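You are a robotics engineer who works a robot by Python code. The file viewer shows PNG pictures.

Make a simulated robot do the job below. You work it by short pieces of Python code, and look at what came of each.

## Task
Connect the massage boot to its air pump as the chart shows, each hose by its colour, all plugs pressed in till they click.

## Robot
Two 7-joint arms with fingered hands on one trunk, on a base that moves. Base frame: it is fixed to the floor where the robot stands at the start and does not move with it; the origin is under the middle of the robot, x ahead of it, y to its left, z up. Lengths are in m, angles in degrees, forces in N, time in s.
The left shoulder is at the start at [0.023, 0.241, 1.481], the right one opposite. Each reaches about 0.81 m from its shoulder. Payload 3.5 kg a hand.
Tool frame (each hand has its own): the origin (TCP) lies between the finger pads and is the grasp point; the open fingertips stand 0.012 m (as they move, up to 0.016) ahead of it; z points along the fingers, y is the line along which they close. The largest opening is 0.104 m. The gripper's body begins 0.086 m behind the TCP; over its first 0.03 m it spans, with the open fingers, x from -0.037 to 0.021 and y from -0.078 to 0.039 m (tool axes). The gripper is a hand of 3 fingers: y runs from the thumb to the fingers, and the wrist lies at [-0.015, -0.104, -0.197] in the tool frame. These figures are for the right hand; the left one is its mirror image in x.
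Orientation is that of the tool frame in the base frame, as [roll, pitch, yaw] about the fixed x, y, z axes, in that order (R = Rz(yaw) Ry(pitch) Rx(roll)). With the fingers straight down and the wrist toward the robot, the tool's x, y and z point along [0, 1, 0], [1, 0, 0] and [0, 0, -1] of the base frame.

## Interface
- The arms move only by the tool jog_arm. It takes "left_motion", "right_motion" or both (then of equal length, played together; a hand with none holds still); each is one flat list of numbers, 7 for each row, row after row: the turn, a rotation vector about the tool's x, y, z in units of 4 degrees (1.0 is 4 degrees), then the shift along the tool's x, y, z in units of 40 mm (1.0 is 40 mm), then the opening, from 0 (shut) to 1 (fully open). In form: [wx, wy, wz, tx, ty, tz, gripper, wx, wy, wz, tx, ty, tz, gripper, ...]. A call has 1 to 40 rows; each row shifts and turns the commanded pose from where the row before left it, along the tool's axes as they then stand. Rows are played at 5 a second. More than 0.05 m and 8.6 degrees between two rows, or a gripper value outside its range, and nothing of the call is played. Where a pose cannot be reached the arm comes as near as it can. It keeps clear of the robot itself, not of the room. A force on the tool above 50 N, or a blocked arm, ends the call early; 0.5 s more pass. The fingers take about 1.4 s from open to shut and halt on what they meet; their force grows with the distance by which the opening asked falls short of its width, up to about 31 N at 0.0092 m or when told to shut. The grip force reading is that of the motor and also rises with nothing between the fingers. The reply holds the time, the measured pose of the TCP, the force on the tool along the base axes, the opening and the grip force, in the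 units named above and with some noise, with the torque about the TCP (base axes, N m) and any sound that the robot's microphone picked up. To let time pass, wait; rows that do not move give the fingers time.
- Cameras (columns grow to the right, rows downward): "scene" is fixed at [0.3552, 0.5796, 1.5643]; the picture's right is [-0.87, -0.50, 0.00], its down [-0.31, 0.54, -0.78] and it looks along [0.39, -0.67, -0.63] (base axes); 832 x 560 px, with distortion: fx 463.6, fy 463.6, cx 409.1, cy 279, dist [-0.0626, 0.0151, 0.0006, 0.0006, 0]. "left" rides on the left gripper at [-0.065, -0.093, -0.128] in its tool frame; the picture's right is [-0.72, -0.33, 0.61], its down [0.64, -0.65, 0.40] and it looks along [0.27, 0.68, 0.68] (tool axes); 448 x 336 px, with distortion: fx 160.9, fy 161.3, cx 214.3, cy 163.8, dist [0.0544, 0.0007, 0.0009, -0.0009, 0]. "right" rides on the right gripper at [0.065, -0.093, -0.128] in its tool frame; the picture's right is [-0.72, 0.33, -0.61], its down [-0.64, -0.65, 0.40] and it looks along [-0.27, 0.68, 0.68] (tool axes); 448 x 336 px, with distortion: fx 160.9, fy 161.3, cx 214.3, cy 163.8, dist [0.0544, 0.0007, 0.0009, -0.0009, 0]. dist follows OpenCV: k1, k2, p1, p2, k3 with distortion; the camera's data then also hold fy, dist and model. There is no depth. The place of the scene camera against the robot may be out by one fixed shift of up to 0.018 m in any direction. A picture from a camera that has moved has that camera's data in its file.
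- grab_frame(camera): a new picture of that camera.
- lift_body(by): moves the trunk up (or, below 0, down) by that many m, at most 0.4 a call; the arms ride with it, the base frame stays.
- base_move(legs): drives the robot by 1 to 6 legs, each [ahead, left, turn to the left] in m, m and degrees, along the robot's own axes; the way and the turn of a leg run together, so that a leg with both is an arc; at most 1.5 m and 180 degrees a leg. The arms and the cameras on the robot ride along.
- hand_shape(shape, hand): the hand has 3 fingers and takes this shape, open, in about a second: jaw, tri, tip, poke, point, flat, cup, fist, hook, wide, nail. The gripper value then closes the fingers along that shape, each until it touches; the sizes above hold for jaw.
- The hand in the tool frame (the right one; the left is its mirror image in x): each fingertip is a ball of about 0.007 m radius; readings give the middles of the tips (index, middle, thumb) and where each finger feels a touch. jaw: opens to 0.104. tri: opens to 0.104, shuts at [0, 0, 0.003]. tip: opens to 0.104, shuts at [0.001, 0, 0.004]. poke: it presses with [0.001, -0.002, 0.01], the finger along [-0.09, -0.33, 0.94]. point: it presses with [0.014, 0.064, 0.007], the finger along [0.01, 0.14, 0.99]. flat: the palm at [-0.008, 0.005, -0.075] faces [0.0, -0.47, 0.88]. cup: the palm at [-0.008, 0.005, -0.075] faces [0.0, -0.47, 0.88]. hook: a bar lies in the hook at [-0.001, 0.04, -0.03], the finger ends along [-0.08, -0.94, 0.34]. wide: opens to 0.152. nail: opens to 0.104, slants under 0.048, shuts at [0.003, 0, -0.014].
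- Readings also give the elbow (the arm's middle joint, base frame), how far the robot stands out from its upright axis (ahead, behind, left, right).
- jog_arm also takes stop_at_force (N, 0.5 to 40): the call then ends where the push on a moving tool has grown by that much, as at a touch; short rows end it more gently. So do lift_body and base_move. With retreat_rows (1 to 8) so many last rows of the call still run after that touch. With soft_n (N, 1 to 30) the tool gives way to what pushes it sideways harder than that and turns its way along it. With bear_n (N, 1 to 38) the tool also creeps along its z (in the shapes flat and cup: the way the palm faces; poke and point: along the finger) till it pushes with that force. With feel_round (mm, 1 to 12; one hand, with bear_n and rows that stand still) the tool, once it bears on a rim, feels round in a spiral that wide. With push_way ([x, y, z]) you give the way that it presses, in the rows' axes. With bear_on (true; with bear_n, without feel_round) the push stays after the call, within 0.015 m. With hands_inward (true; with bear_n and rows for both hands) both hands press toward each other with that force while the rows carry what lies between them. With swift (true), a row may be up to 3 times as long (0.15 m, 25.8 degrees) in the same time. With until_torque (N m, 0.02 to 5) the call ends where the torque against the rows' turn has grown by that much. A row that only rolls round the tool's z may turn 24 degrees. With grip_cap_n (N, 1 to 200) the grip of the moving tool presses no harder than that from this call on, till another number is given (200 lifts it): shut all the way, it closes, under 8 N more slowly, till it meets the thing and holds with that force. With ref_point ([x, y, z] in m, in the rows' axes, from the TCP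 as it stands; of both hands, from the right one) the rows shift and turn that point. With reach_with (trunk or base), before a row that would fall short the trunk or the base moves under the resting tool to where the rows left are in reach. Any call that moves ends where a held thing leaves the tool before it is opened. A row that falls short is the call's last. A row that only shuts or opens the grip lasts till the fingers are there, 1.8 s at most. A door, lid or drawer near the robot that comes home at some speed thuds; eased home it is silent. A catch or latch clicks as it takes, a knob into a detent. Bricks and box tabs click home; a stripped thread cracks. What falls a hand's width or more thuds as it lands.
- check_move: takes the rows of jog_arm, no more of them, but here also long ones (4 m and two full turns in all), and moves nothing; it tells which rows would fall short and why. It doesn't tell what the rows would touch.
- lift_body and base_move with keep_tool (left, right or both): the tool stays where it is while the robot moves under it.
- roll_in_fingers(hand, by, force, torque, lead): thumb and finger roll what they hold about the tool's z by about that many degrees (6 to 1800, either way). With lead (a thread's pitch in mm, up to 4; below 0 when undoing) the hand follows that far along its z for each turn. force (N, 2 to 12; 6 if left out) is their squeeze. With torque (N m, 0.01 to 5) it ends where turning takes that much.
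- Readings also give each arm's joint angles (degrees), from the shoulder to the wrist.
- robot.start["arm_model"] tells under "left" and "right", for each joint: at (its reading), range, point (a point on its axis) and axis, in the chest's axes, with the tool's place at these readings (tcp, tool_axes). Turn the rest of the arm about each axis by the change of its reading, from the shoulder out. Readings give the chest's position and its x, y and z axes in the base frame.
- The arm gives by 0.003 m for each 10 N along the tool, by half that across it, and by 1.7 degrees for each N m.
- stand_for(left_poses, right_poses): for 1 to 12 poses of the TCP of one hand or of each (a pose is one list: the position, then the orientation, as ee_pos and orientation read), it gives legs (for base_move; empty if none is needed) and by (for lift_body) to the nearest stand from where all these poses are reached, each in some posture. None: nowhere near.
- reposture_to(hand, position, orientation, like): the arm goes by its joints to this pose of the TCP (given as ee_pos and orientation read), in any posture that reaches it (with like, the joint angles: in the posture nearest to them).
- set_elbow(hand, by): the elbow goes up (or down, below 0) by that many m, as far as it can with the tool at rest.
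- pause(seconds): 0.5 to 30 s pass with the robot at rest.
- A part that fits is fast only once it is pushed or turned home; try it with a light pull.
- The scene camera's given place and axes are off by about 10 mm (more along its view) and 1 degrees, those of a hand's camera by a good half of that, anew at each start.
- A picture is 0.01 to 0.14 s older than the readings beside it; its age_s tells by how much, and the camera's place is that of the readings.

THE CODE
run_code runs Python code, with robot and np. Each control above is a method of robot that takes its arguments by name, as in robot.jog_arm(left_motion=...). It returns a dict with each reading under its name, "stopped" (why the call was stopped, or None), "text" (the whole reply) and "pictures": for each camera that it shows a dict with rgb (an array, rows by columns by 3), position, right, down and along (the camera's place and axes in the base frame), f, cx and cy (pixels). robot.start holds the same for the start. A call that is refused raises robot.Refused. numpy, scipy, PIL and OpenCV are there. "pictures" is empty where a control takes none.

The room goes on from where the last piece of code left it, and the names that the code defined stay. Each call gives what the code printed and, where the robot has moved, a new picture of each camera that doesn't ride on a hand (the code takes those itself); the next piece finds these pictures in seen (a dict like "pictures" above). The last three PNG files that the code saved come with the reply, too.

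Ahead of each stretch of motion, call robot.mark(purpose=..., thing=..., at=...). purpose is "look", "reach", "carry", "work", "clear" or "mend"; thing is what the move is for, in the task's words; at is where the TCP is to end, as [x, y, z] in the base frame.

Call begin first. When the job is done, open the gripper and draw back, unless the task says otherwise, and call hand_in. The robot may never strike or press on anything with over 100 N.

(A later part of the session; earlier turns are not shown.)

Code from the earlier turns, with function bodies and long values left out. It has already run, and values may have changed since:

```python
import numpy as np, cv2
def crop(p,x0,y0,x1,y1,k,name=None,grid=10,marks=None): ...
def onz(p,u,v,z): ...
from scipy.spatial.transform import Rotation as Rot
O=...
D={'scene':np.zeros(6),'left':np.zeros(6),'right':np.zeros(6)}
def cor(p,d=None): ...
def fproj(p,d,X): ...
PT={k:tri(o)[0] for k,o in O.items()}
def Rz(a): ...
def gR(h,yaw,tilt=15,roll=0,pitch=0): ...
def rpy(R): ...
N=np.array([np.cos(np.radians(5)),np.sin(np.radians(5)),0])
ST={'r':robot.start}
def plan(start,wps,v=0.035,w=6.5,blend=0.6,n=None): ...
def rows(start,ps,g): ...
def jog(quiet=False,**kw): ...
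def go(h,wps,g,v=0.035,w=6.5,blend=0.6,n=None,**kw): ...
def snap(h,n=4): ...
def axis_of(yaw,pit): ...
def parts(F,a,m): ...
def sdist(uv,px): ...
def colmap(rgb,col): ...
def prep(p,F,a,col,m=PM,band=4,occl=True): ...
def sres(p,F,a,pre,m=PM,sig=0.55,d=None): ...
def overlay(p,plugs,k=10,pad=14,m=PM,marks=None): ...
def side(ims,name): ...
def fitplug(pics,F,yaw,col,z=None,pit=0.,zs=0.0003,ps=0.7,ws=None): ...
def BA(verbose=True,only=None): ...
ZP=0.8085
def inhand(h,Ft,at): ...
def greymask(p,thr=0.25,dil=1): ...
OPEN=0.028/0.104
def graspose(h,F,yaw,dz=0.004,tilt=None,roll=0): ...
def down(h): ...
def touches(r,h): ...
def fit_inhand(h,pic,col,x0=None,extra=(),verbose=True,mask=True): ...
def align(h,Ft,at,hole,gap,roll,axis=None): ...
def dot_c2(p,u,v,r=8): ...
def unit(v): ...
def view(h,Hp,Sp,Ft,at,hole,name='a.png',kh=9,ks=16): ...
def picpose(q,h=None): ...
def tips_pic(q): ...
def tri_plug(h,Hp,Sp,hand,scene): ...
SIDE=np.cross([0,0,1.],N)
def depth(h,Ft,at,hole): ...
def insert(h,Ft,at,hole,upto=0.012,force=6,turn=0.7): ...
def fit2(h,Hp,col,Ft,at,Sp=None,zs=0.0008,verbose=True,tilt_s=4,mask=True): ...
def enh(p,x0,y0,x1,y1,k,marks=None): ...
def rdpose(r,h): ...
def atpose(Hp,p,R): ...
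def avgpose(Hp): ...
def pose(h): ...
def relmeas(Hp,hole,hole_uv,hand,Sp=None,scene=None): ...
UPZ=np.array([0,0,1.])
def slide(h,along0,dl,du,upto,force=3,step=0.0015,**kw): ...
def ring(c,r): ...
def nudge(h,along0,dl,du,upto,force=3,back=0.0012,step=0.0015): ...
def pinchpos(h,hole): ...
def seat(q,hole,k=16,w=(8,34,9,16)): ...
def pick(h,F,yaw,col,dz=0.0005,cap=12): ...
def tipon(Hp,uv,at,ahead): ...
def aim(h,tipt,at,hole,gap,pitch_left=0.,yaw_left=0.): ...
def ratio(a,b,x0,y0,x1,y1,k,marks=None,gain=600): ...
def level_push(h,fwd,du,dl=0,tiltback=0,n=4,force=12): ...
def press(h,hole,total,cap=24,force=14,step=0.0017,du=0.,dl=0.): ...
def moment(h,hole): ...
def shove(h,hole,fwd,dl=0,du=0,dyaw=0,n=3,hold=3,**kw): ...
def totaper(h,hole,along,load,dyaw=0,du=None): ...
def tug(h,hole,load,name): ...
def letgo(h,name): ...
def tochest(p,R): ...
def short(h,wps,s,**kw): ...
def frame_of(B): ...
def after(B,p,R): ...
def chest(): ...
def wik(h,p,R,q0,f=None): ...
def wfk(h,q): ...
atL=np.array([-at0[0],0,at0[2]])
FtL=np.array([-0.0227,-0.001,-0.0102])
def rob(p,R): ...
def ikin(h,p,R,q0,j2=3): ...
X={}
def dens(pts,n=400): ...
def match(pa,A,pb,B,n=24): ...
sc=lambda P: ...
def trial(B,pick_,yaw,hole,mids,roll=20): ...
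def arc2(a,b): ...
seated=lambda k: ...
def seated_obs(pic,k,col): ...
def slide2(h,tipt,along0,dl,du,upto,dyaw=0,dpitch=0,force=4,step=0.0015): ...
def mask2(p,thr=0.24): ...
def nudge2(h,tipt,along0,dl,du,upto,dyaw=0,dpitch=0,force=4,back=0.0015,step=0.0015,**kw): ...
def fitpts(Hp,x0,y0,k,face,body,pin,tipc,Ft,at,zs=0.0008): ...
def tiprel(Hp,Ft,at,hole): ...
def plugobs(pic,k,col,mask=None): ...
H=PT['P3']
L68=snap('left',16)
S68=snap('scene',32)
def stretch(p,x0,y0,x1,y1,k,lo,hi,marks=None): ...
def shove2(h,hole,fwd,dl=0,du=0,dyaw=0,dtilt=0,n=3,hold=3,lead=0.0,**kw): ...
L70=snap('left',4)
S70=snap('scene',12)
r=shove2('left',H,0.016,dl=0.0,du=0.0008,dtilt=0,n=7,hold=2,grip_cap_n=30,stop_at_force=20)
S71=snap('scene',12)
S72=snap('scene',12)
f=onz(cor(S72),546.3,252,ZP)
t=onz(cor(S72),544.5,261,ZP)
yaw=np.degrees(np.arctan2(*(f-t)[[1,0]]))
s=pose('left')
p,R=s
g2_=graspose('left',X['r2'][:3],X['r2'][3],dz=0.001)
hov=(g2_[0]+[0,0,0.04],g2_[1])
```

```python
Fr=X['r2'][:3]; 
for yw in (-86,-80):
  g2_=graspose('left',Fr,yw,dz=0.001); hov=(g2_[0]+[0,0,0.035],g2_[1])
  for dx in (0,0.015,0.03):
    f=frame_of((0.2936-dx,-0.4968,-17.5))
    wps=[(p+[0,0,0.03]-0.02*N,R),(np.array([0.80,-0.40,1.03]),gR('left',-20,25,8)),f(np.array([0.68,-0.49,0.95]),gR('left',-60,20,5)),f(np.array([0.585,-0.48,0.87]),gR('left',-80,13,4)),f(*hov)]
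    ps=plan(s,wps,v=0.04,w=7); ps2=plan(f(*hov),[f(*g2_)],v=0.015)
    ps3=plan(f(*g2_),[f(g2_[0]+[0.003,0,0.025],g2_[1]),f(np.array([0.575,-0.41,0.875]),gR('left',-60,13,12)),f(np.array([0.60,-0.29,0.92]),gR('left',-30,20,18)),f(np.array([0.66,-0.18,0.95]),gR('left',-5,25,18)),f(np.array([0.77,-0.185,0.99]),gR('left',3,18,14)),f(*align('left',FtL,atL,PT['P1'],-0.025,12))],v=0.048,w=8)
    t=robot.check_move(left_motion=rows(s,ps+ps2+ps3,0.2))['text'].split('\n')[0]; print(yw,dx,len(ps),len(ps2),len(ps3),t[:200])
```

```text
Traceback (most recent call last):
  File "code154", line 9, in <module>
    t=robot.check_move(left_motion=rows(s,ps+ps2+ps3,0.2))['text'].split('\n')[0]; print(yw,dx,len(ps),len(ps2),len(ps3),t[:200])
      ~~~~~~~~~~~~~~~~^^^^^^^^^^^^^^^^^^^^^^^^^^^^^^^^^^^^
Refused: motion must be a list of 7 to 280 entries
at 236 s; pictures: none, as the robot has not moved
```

```python
for yw in (-86,):
  g2_=graspose('left',Fr,yw,dz=0.001); hov=(g2_[0]+[0,0,0.035],g2_[1])
  for dx in (0,0.015,0.03,0.045):
    f=frame_of((0.2936-dx,-0.4968,-17.5))
    wps=[(p+[0,0,0.03]-0.02*N,R),(np.array([0.80,-0.40,1.03]),gR('left',-20,25,8)),f(np.array([0.68,-0.49,0.95]),gR('left',-60,20,5)),f(np.array([0.585,-0.48,0.87]),gR('left',-80,13,4)),f(*hov)]
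    ps=plan(s,wps,v=0.04,w=7); ps2=[f(*g2_)]
    ps3=plan(f(*g2_),[f(g2_[0]+[0.003,0,0.025],g2_[1]),f(np.array([0.575,-0.41,0.875]),gR('left',-60,13,12)),f(np.array([0.60,-0.29,0.92]),gR('left',-30,20,18)),f(np.array([0.66,-0.18,0.95]),gR('left',-5,25,18)),f(np.array([0.77,-0.185,0.99]),gR('left',3,18,14)),f(*align('left',FtL,atL,PT['P1'],-0.025,12))],n=39-len(ps))
    t=robot.check_move(left_motion=rows(s,ps+ps2+ps3,0.2))['text'].split('\n')[0]; print(yw,dx,len(ps),len(ps2),len(ps3),t[:260])
```

```text
-86 0 18 1 21 left hand would fall short: row 29 (row 29: joint 4 at its end (1 is at the shoulder); short by 0.032 m and 7.0 degrees; another posture of the arm reaches the last pose; with reach_with the robot looks for a place from which the rows are in reach)
-86 0.015 18 1 21 every row is in reach
-86 0.03 18 1 21 every row is in reach
-86 0.045 18 1 21 every row is in reach
at 236 s; pictures: scene
```

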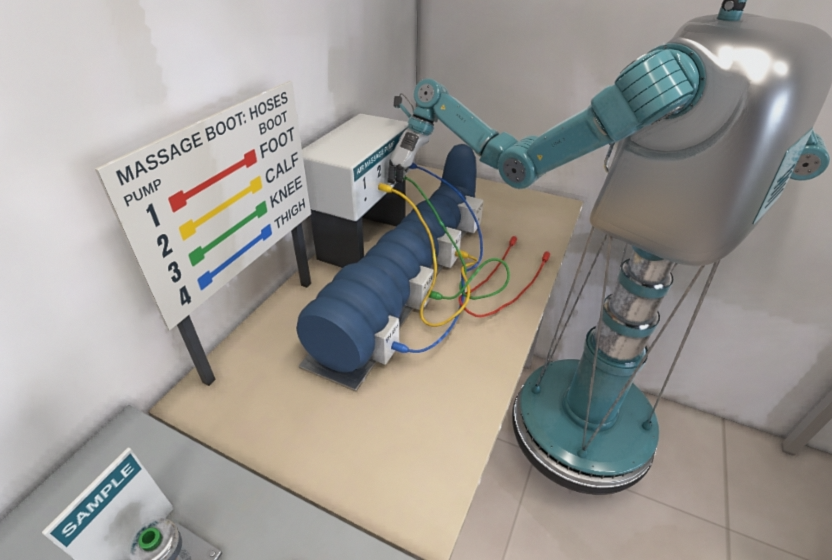

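```python
side([crop(L68,90,195,200,305,7,grid=10),crop(S68,440,235,530,335,7,grid=10)],'a.png')
for z in (0.83,0.86,0.89,0.92):
    Pz=np.array([onz(cor(S68),u,v,z) for u,v in [(500,271),(510,277),(513,290),(505,301),(485,305)]]); print(z,np.round(Pz[:,:2],3).tolist(),np.round(fproj(L68,D['left'],Pz)).tolist())
```

```text
0.83 [[0.617, -0.326], [0.587, -0.316], [0.563, -0.273], [0.565, -0.227], [0.599, -0.19]] [[146.0, 258.0], [135.0, 258.0], [127.0, 243.0], [126.0, 224.0], [135.0, 204.0]]
0.86 [[0.606, -0.289], [0.577, -0.279], [0.554, -0.238], [0.556, -0.193], [0.589, -0.158]] [[129.0, 243.0], [119.0, 244.0], [112.0, 230.0], [112.0, 212.0], [121.0, 194.0]]
0.89 [[0.595, -0.251], [0.567, -0.243], [0.545, -0.203], [0.547, -0.16], [0.579, -0.127]] [[111.0, 229.0], [103.0, 230.0], [96.0, 218.0], [97.0, 201.0], [106.0, 183.0]]
0.92 [[0.584, -0.214], [0.558, -0.206], [0.536, -0.168], [0.538, -0.127], [0.569, -0.095]] [[93.0, 214.0], [85.0, 216.0], [80.0, 205.0], [82.0, 189.0], [91.0, 172.0]]
at 236 s; pictures: a.png
```

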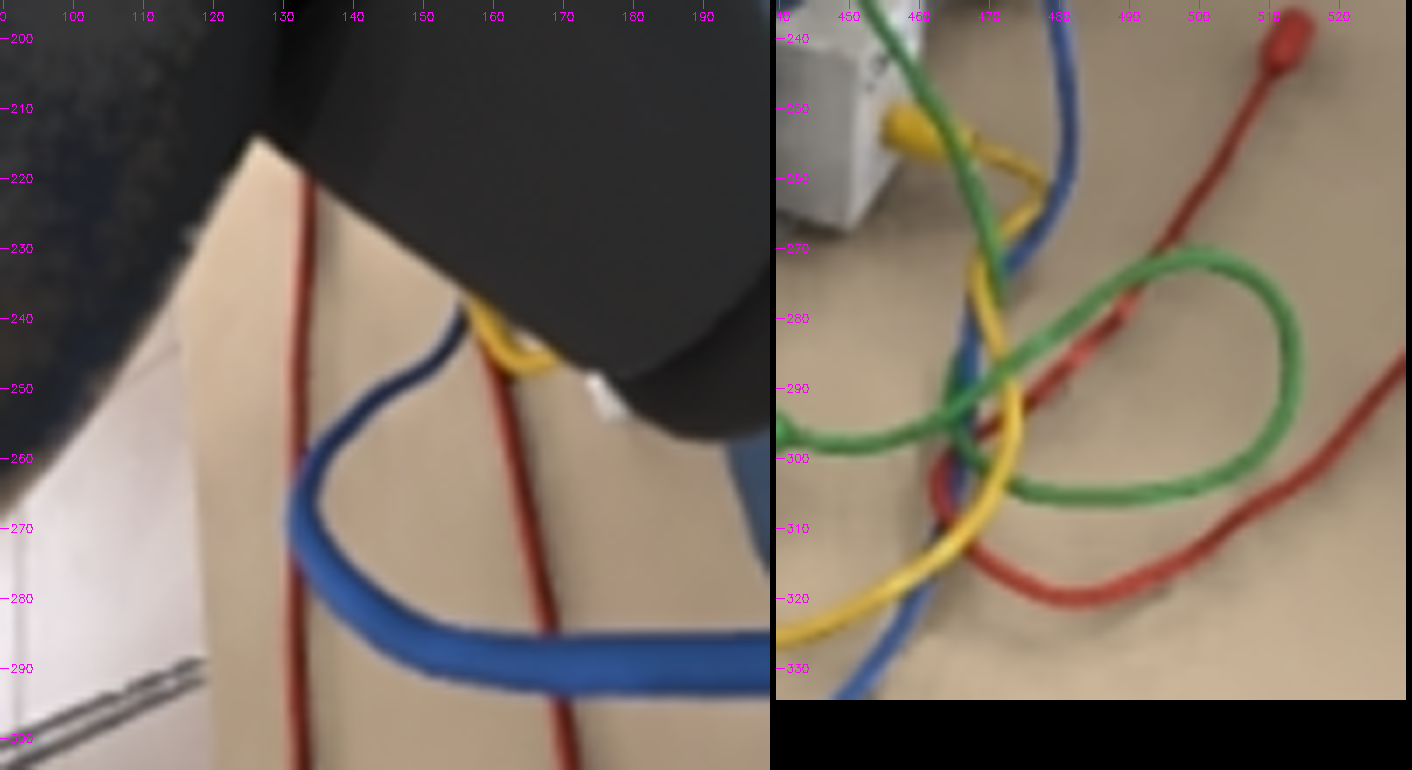

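```python
g2_=graspose('left',Fr,-85,dz=0.001); hov=(g2_[0]+[0,0,0.033],g2_[1])
wps=[(p+[0,0,0.03]-0.016*N,R),(np.array([0.80,-0.40,1.03]),gR('left',-20,25,8)),(np.array([0.68,-0.49,0.95]),gR('left',-60,20,5)),(np.array([0.585,-0.48,0.87]),gR('left',-80,13,4)),hov]
ps=plan(s,wps,v=0.04,w=7); ok=False
for m in [((0.585,-0.42,0.885),(0.63,-0.30,0.93),(0.69,-0.19,0.965)),((0.59,-0.42,0.885),(0.645,-0.30,0.93),(0.70,-0.19,0.965))]:
    carry=[(g2_[0]+[0.003,0,0.025],g2_[1]),(np.array(m[0]),gR('left',-62,13,12)),(np.array(m[1]),gR('left',-32,13,20)),(np.array(m[2]),gR('left',-5,16,20)),(np.array([0.78,-0.187,0.995]),gR('left',3,15,16))]
    ps3=plan(g2_,carry+[align('left',FtL,atL,PT['P1'],-0.025,15)],n=39-len(ps))
    t=robot.check_move(left_motion=rows(s,ps+[g2_]+ps3,0.2))['text'].split('\n')[0]; print(len(ps),t[:260]); ok|='every row' in t
if ok:
    robot.mark(purpose='clear',thing='green plug in pump socket 3',at=[float(v) for v in wps[0][0]])
    jog(left_motion=rows(s,[(p+0.003*N,R),(p+0.004*N,R)],[0.15,OPEN]),quiet=True)
    s=pose('left'); ps=plan(s,wps,v=0.04,w=7,blend=0.5)
    robot.mark(purpose='reach',thing='red plug',at=[float(v) for v in g2_[0]])
    r=jog(left_motion=rows(s,ps,OPEN),grip_cap_n=12)
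    L73=snap('left',8); S73=snap('scene',8); greymask(L73,0.24,1)
    a=fitplug([L73],Fr,-85,'r',z=ZP); print(a)
    side([overlay(L73,[(a[:3],axis_of(*a[3:]))],k=10,pad=12),seat(S73,PT['P3'],k=12),crop(S73,370,140,570,370,3,grid=20)],'a.png')
    crop(L73,0,0,448,336,3,name='b.png',grid=40)
```

```text
18 every row is in reach
18 every row is in reach
t 241.1 stopped None
left [0.5413, -0.4691, 0.8288] [-179.9, 12.9, 94.8] F [0.6, 0.6, 0.2] T [0.01, 0.02, -0.03] w 0.0288 0.1 q [-18.8, 24.6, -50.3, 119.7, -37.4, -69.9, 88.5] tips [[-0.0022, 0.0223, -0.0143], [0.0093, -0.0043, -0.047], [-0.0018, -0.0219, -0.0149]]
  > left joints allow a turn about the tool's z of: [350.0, -20.0]
[  0.5427  -0.4921   0.8085 -85.1343  -0.0111]
at 241 s; pictures: scene, a.png, b.png
```

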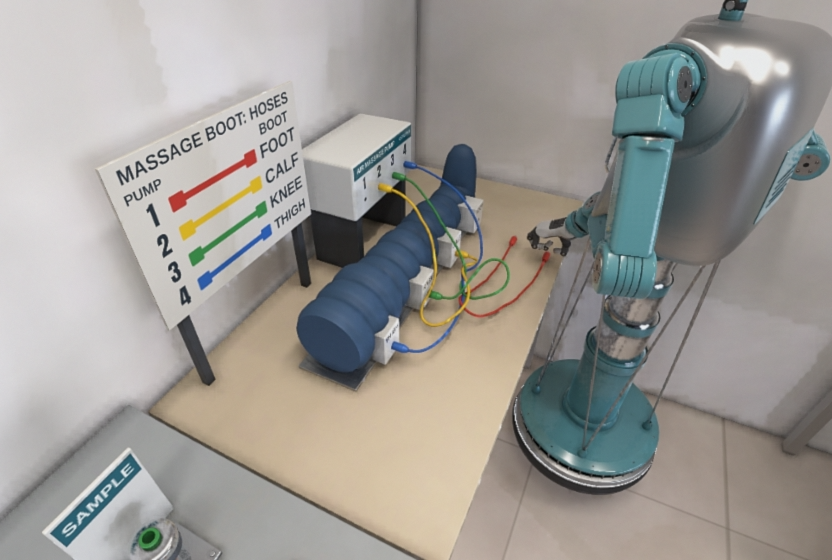

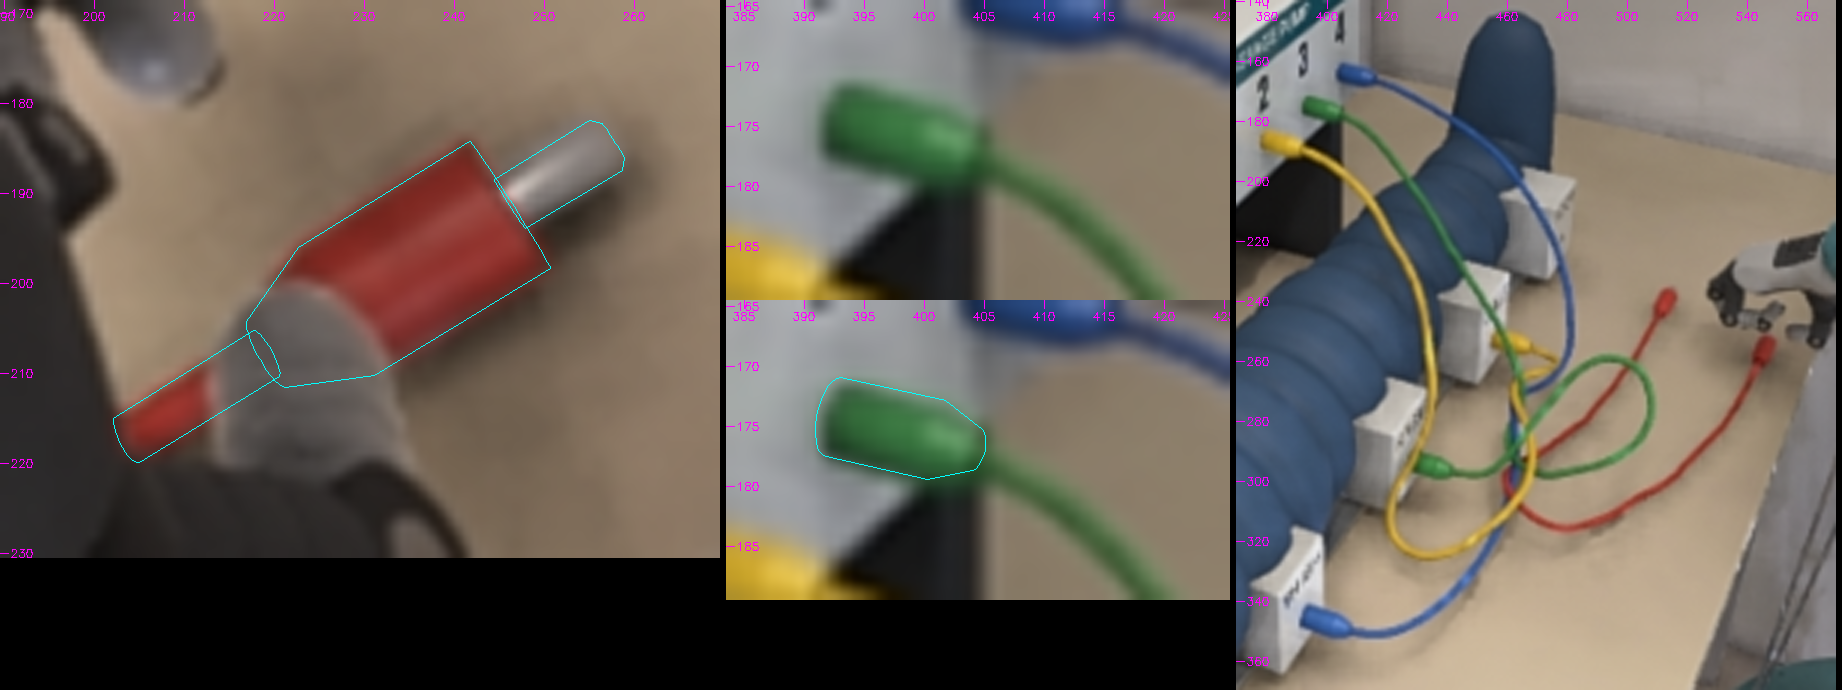

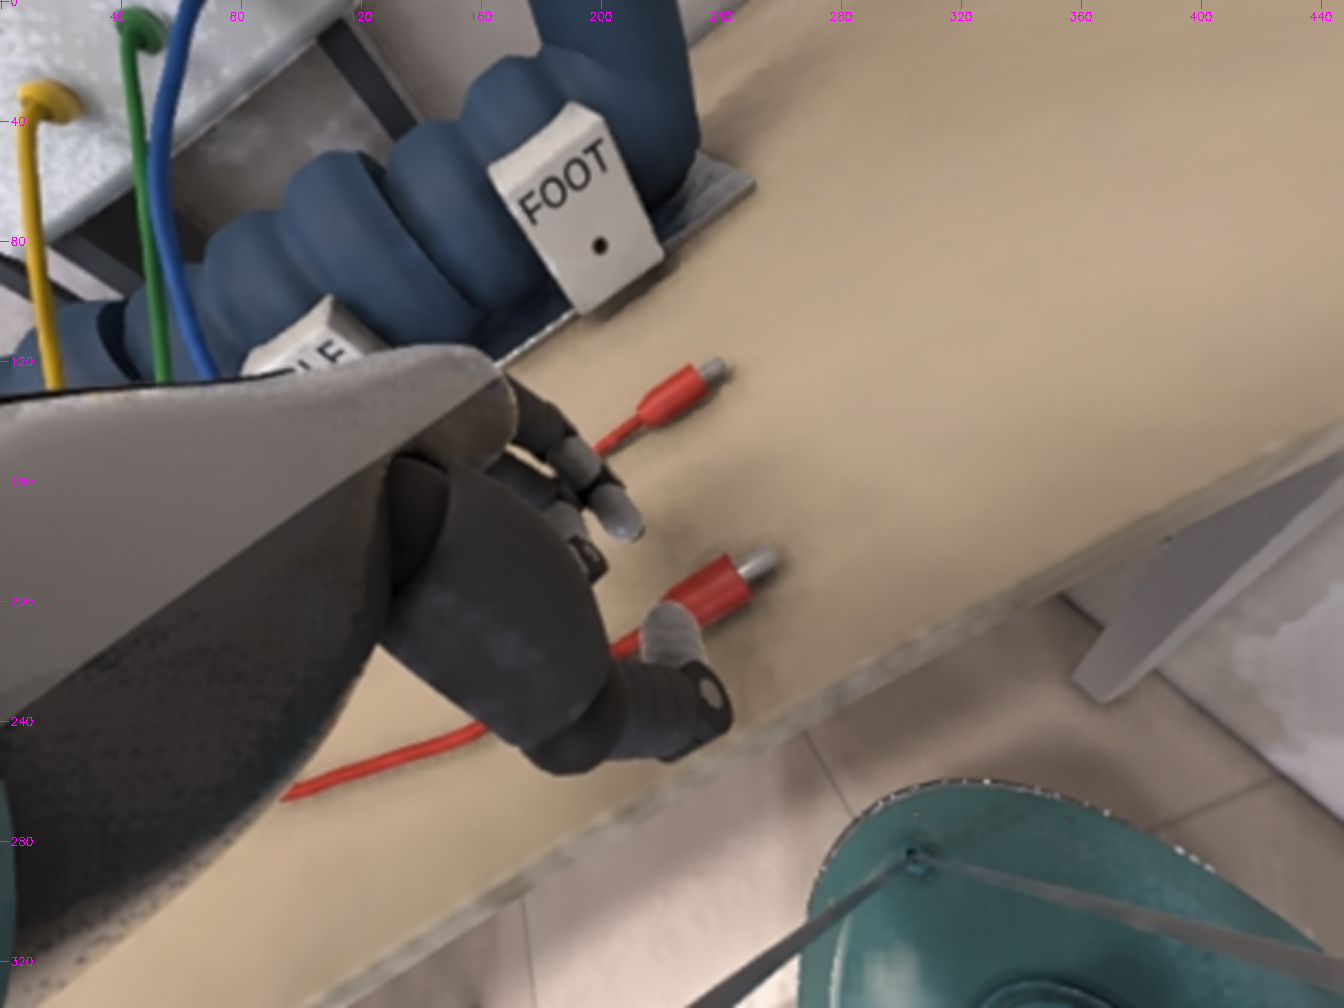

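```python
L73a=atpose(L73,*avgpose(L73)); uv=fproj(L73a,D['left'],PT['FOOT']); c=dot_c2(L73a,uv[0],uv[1],6); print(uv,c); O['FOOT'].append((L73a,c))
X['r1']=fitplug([L73],X['r1'][:3],-85,'r',z=ZP); print(X['r1'])
TILT=18
Fr=np.array([0.5427,-0.4914,ZP]); g2_=graspose('left',Fr,-85,dz=0.001)
s=pose('left'); n,t,ps=short('left',[g2_],s,v=0.011,w=4); print(n,t)
if n==0:
    Ft,at,L74=pick('left',Fr,-85,'r',dz=0.001)
```

```text
[199.9859  81.5102] (199.60260377443294, 81.52425790347513)
[  0.6462  -0.5155   0.8085 -84.0617  -0.0113]
0 every row is in reach
t 244.6 stopped None
left [0.5442, -0.4761, 0.7955] [179.9, 17.8, 95.2] F [0.4, -1.2, -0.1] T [0.0, -0.03, -0.01] w 0.0111 12.1 q [-18.5, 24.9, -50.0, 111.6, -39.9, -59.7, 97.4] tips [[-0.003, 0.0117, -0.0131], [0.0072, -0.003, -0.0571], [-0.0021, -0.0153, -0.0146]]
  > left_mean force: [-0.64, 0.02, -0.29]
  > left_touch: [[-0.0034, 0.0083, -0.013], -, [-0.0023, -0.0093, -0.0138]]
  > right_mean force: [-0.55, -0.16, 0.1]
  > left joints allow a turn about the tool's z of: [340.0, -50.0]
ball centres [[ 0.5557 -0.4738  0.8086]
 [ 0.5287 -0.4749  0.8097]]
F [-0.0199 -0.0026 -0.0083] yaw -1.6 tilt 18.0 ahead of pinch 18.4
at 245 s; pictures: scene, a.png
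```

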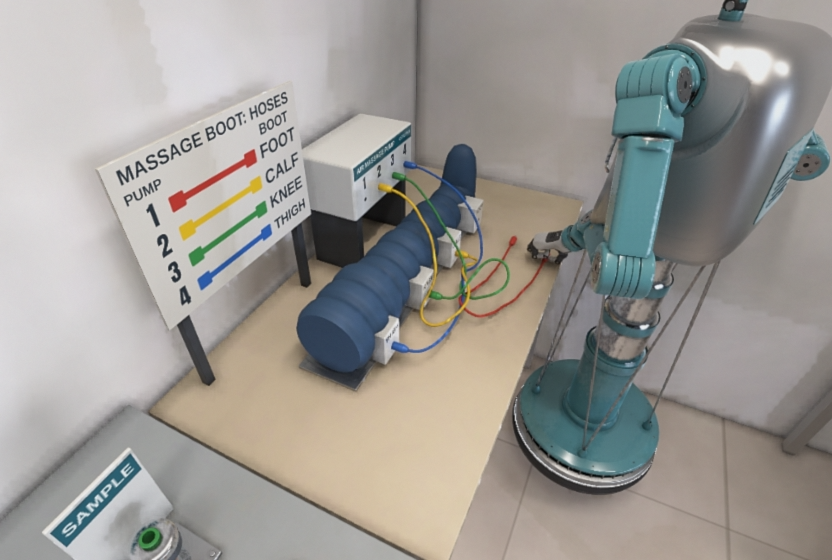

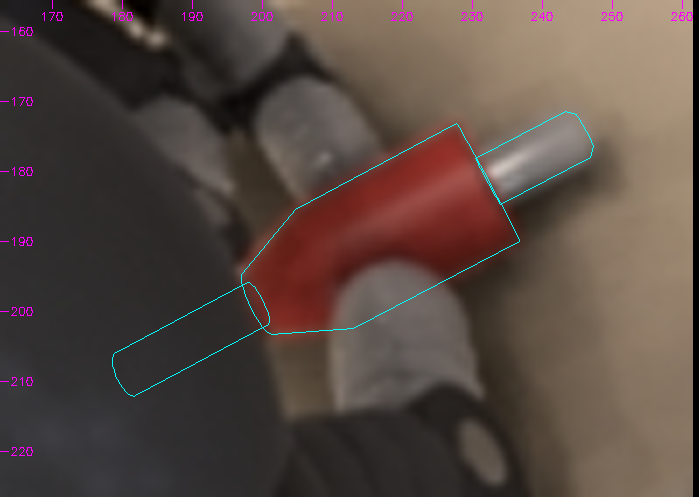

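```python
s=pose('left'); p,R=s
T5=align('left',Ft,at,PT['P1'],0.032,15); T6=align('left',Ft,at,PT['P1'],-0.03,15); print(T5[0])
carry=[(p+[0.003,0,0.025],R),(np.array([0.585,-0.42,0.885]),gR('left',-62,18,12)),(np.array([0.635,-0.30,0.932]),gR('left',-32,18,20)),(np.array([0.685,-0.185,0.965]),gR('left',-7,20,20)),(np.array([0.755,-0.17,0.988]),gR('left',2,20,17))]
n,t,ps=short('left',carry+[T5,T6],s,v=0.03,w=6); print(n,t,len(ps))
if n==0:
    robot.mark(purpose='carry',thing='red plug to pump socket 1',at=[float(v) for v in T5[0]])
    r=go('left',carry,0.0,v=0.026,w=6,grip_cap_n=14)
    L75=snap('left',6); S75=snap('scene',6)
    side([crop(L75,40,20,400,336,2,grid=40),crop(S75,370,130,570,370,4,grid=20)],'a.png')
```

```text
[ 0.8647 -0.2021  0.9949]
0 every row is in reach 26
t 249.2 stopped None
left [0.7528, -0.1705, 0.9883] [-161.8, 19.0, -171.8] F [-0.1, -0.2, -0.9] T [-0.05, -0.01, 0.0] w 0.0107 14.1 q [-7.4, 35.3, 13.7, 126.6, 13.3, -111.1, 119.5] tips [[-0.003, 0.0117, -0.0131], [0.0079, -0.0022, -0.0582], [-0.0027, -0.0149, -0.0152]]
  > left_touch: [[-0.0035, 0.0083, -0.0125], -, [-0.0034, -0.0102, -0.0136]]
  > left joints allow a turn about the tool's z of: [360.0, -40.0]
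at 250 s; pictures: scene, a.png
```

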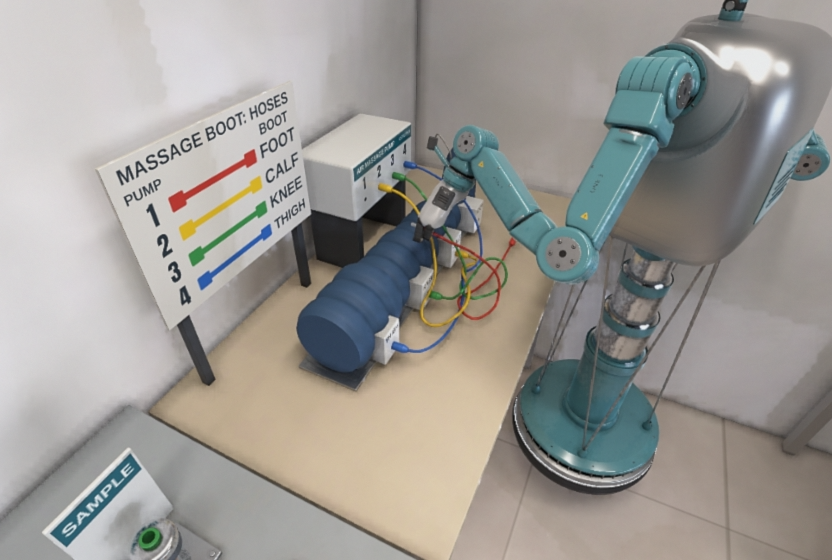

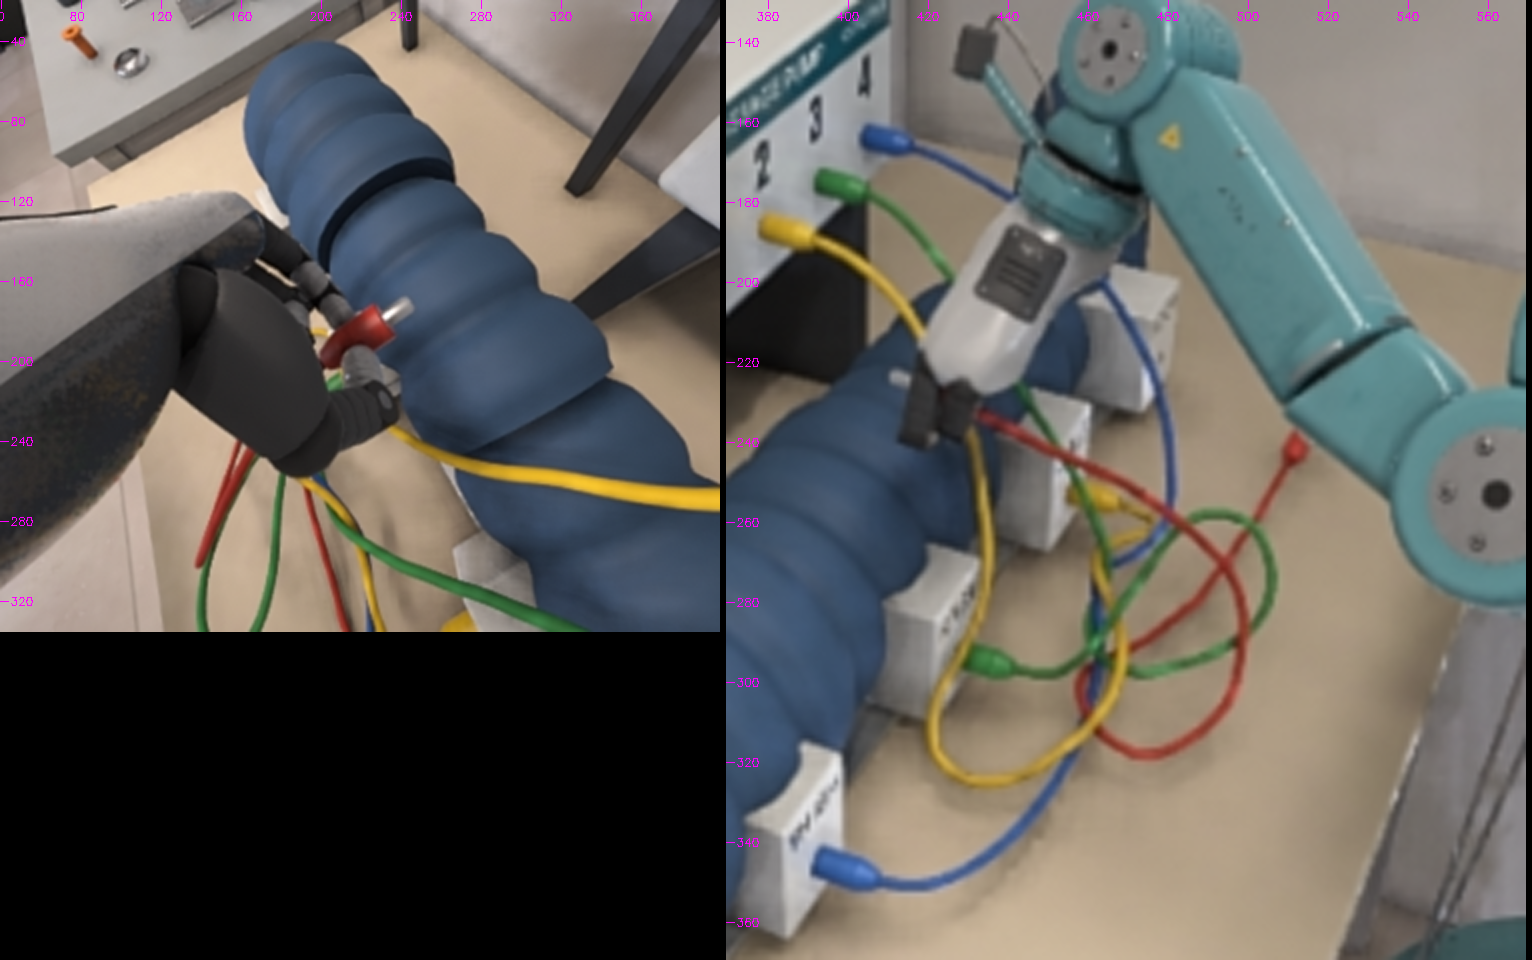

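```python
Ft,at=fit2('left',L75,'r',Ft,at)
s=pose('left'); T5=align('left',Ft,at,PT['P1'],0.028,15)
wps=[(T5[0]-0.035*N+[0,0.006,0.001],T5[1]),T5]
n,t,ps=short('left',wps,s,v=0.018,w=5); print(n,t,len(ps))
if n==0:
    r=jog(left_motion=rows(s,ps,0.0))
    L76=snap('left',10); S76=snap('scene',12)
    view('left',L76,S76,Ft,at,PT['P1'],name='a.png',kh=9,ks=16)
    side([crop(L76,120,100,448,336,2,grid=40),crop(S76,350,130,570,370,4,grid=20)],'b.png')
```

```text
F [-0.0212 -0.     -0.0081] yaw 6.8 tilt 18.0 ahead of pinch 19.5
0 every row is in reach 9
t 251.9 stopped None
left [0.8688, -0.2012, 0.9954] [-164.1, 18.8, -176.4] F [0.0, -1.2, 0.1] T [-0.01, -0.02, 0.03] w 0.0107 14.0 q [19.2, 35.8, -2.8, 102.3, 9.9, -107.7, 114.4] tips [[-0.003, 0.0117, -0.0131], [0.0079, -0.0022, -0.0582], [-0.0018, -0.0149, -0.015]]
  > left_touch: [[-0.002, 0.008, -0.0124], -, [-0.0019, -0.0101, -0.0146]]
  > left joints allow a turn about the tool's z of: [360.0, -60.0]
left tip,front,tail,hole [[245.5, 170.0], [232.8, 178.7], [201.7, 200.1], [271.1, 154.3]]
scene tip,front,tail,hole [[374.9, 201.9], [380.2, 203.2], [393.2, 206.5], [365.2, 198.8]]
tip - hole: along -26.9 left 1.6 up -0.6 mm; axis yaw 5.0 pitch -0.2
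at 252 s; pictures: scene, a.png, b.png
```

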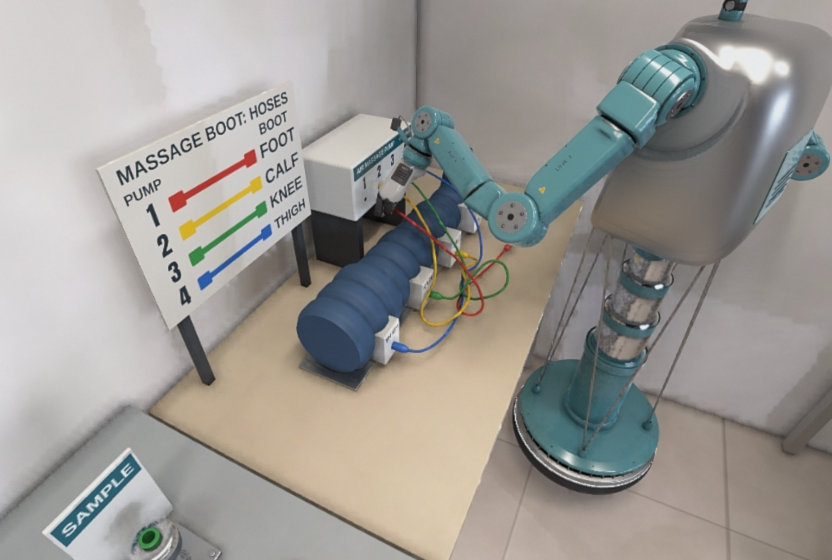

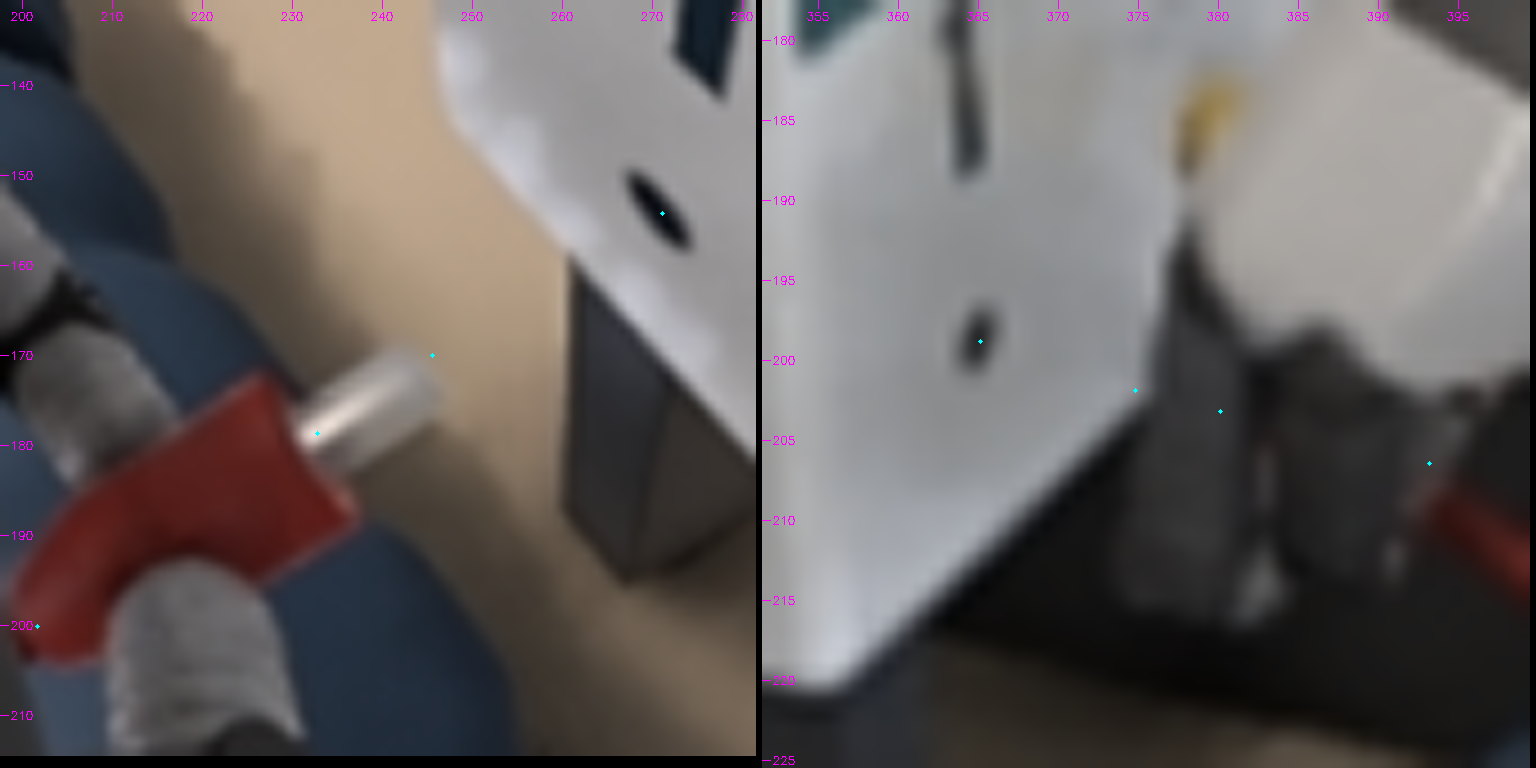

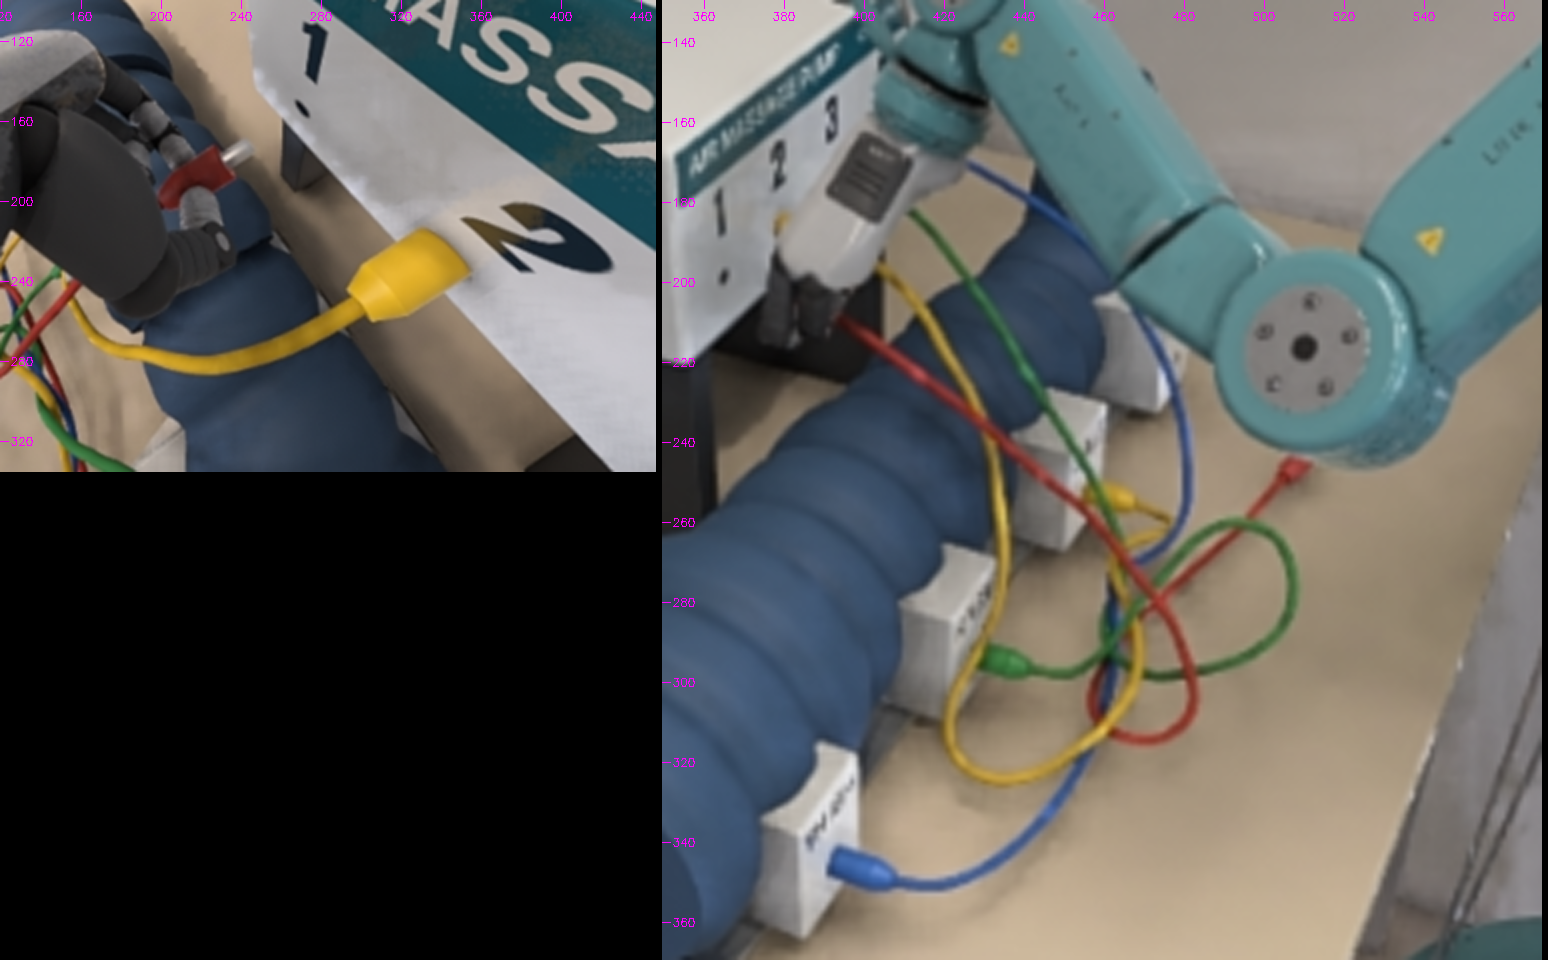

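```python
H=PT['P1']
Ft,at=fit2('left',L76,'r',Ft,at,tilt_s=8); E=tiprel(L76,Ft,at,H)
La=atpose(L76,*avgpose(L76)); uv=fproj(La,D['left'],H); print(uv,dot_c2(La,uv[0],uv[1],7))
pl=(lambda p,R:(p+R@Ft,R@at))(*picpose(L76)); pl2=(lambda p,R:(p+R@Ft,R@at))(*avgpose(L76))
S76=snap('scene',24)
side([overlay(L76,[pl],k=11,pad=8),overlay(S76,[pl2],k=16,pad=10)],'a.png')
q=dict(L76); q['rgb']=255*(np.clip(L76['rgb'],0,255)/200)**0.7
crop(q,192,160,254,208,22,name='b.png',grid=5);
```

```text
F [-0.0198 -0.0011 -0.0077] yaw 3.2 tilt 20.2 ahead of pinch 18.7
tip along,left,up [-28.2676  -0.4757  -1.3819] axis yaw 1.0 pitch -1.5
[270.182  154.3087] (270.6889016540411, 154.0333207088989)
at 252 s; pictures: a.png, b.png
```

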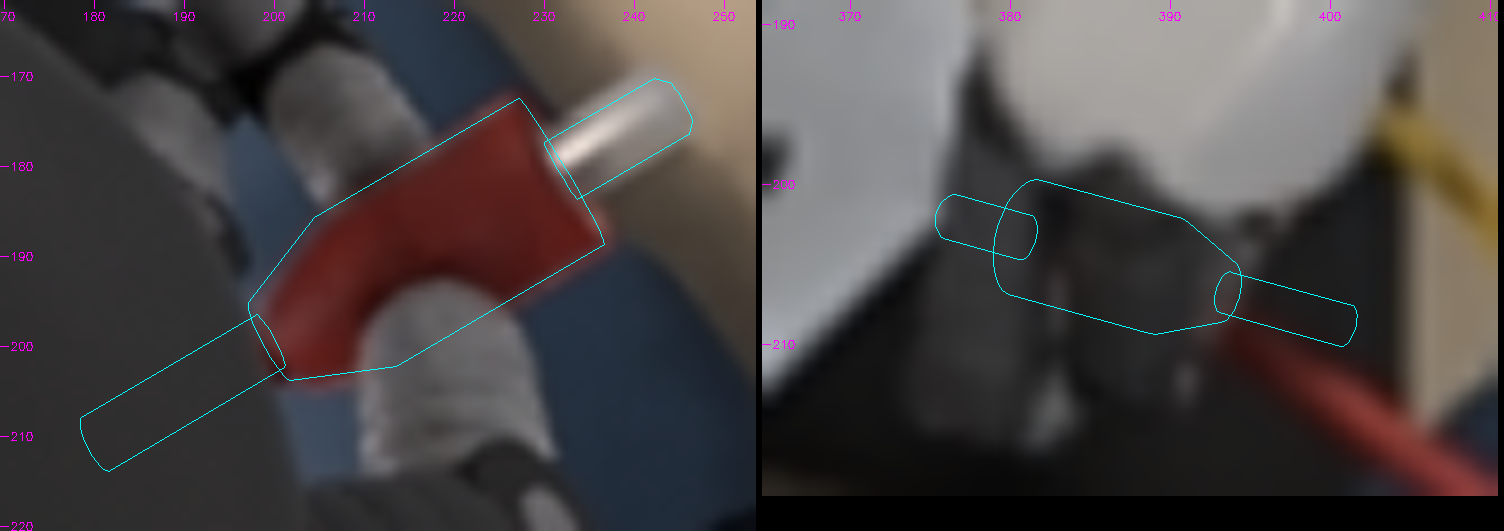

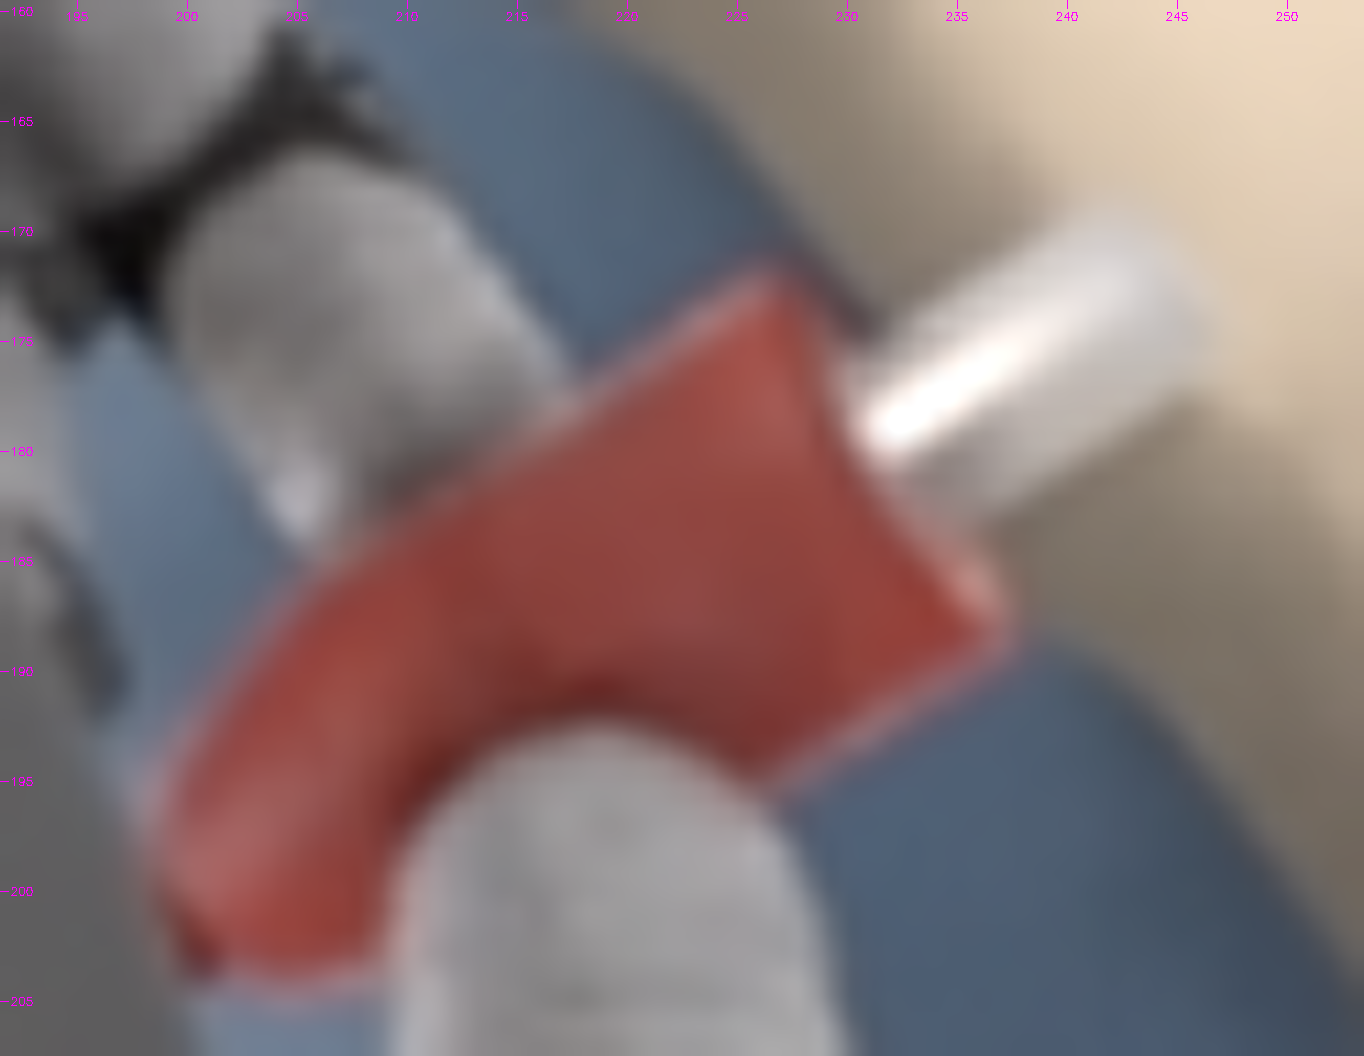

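```python
Ft,at=fitpts(L76,192,160,22,[(778,280),(800,350),(835,440),(885,515),(945,590),(1000,640),(1015,610),(985,550),(830,310)],
 [(700,308),(600,375),(500,442),(400,512),(320,565),(240,655),(165,775),(150,830),(940,690),(850,745),(780,790),(300,1005),(220,985)],
 [(900,325),(980,272),(1060,220),(1020,510),(1100,458),(1185,402)],[(1170,272)],Ft,unit([-1,0,0.15]))
E=tiprel(L76,Ft,at,H)
pl=(lambda p,R:(p+R@Ft,R@at))(*picpose(L76)); pl2=(lambda p,R:(p+R@Ft,R@at))(*avgpose(L76))
mk=fproj(S76,D['scene'],np.array([pl2[0]+pl2[1]*0.014,pl2[0]-pl2[1]*0.034,pl2[0]-pl2[1]*0.044])); print(mk)
side([overlay(L76,[pl],k=10,pad=6),stretch(S76,368,194,384,210,28,30,180,marks=mk),stretch(S76,386,200,404,216,28,0,110,marks=mk)],'a.png')
```

```text
F [-0.0207 -0.0024 -0.0095] yaw 0.1 tilt 11.7 ahead 18.9 bias 0.70 cost 13.0 sd [0.3064 0.5872 0.7964 1.0044 1.2506 0.1181]
tip along,left,up [-28.2293  -1.3497   3.005 ] axis yaw 0.5 pitch 7.5
[[375.9238 200.1002]
 [393.3916 207.7853]
 [397.0938 209.4159]]
at 252 s; pictures: a.png
```

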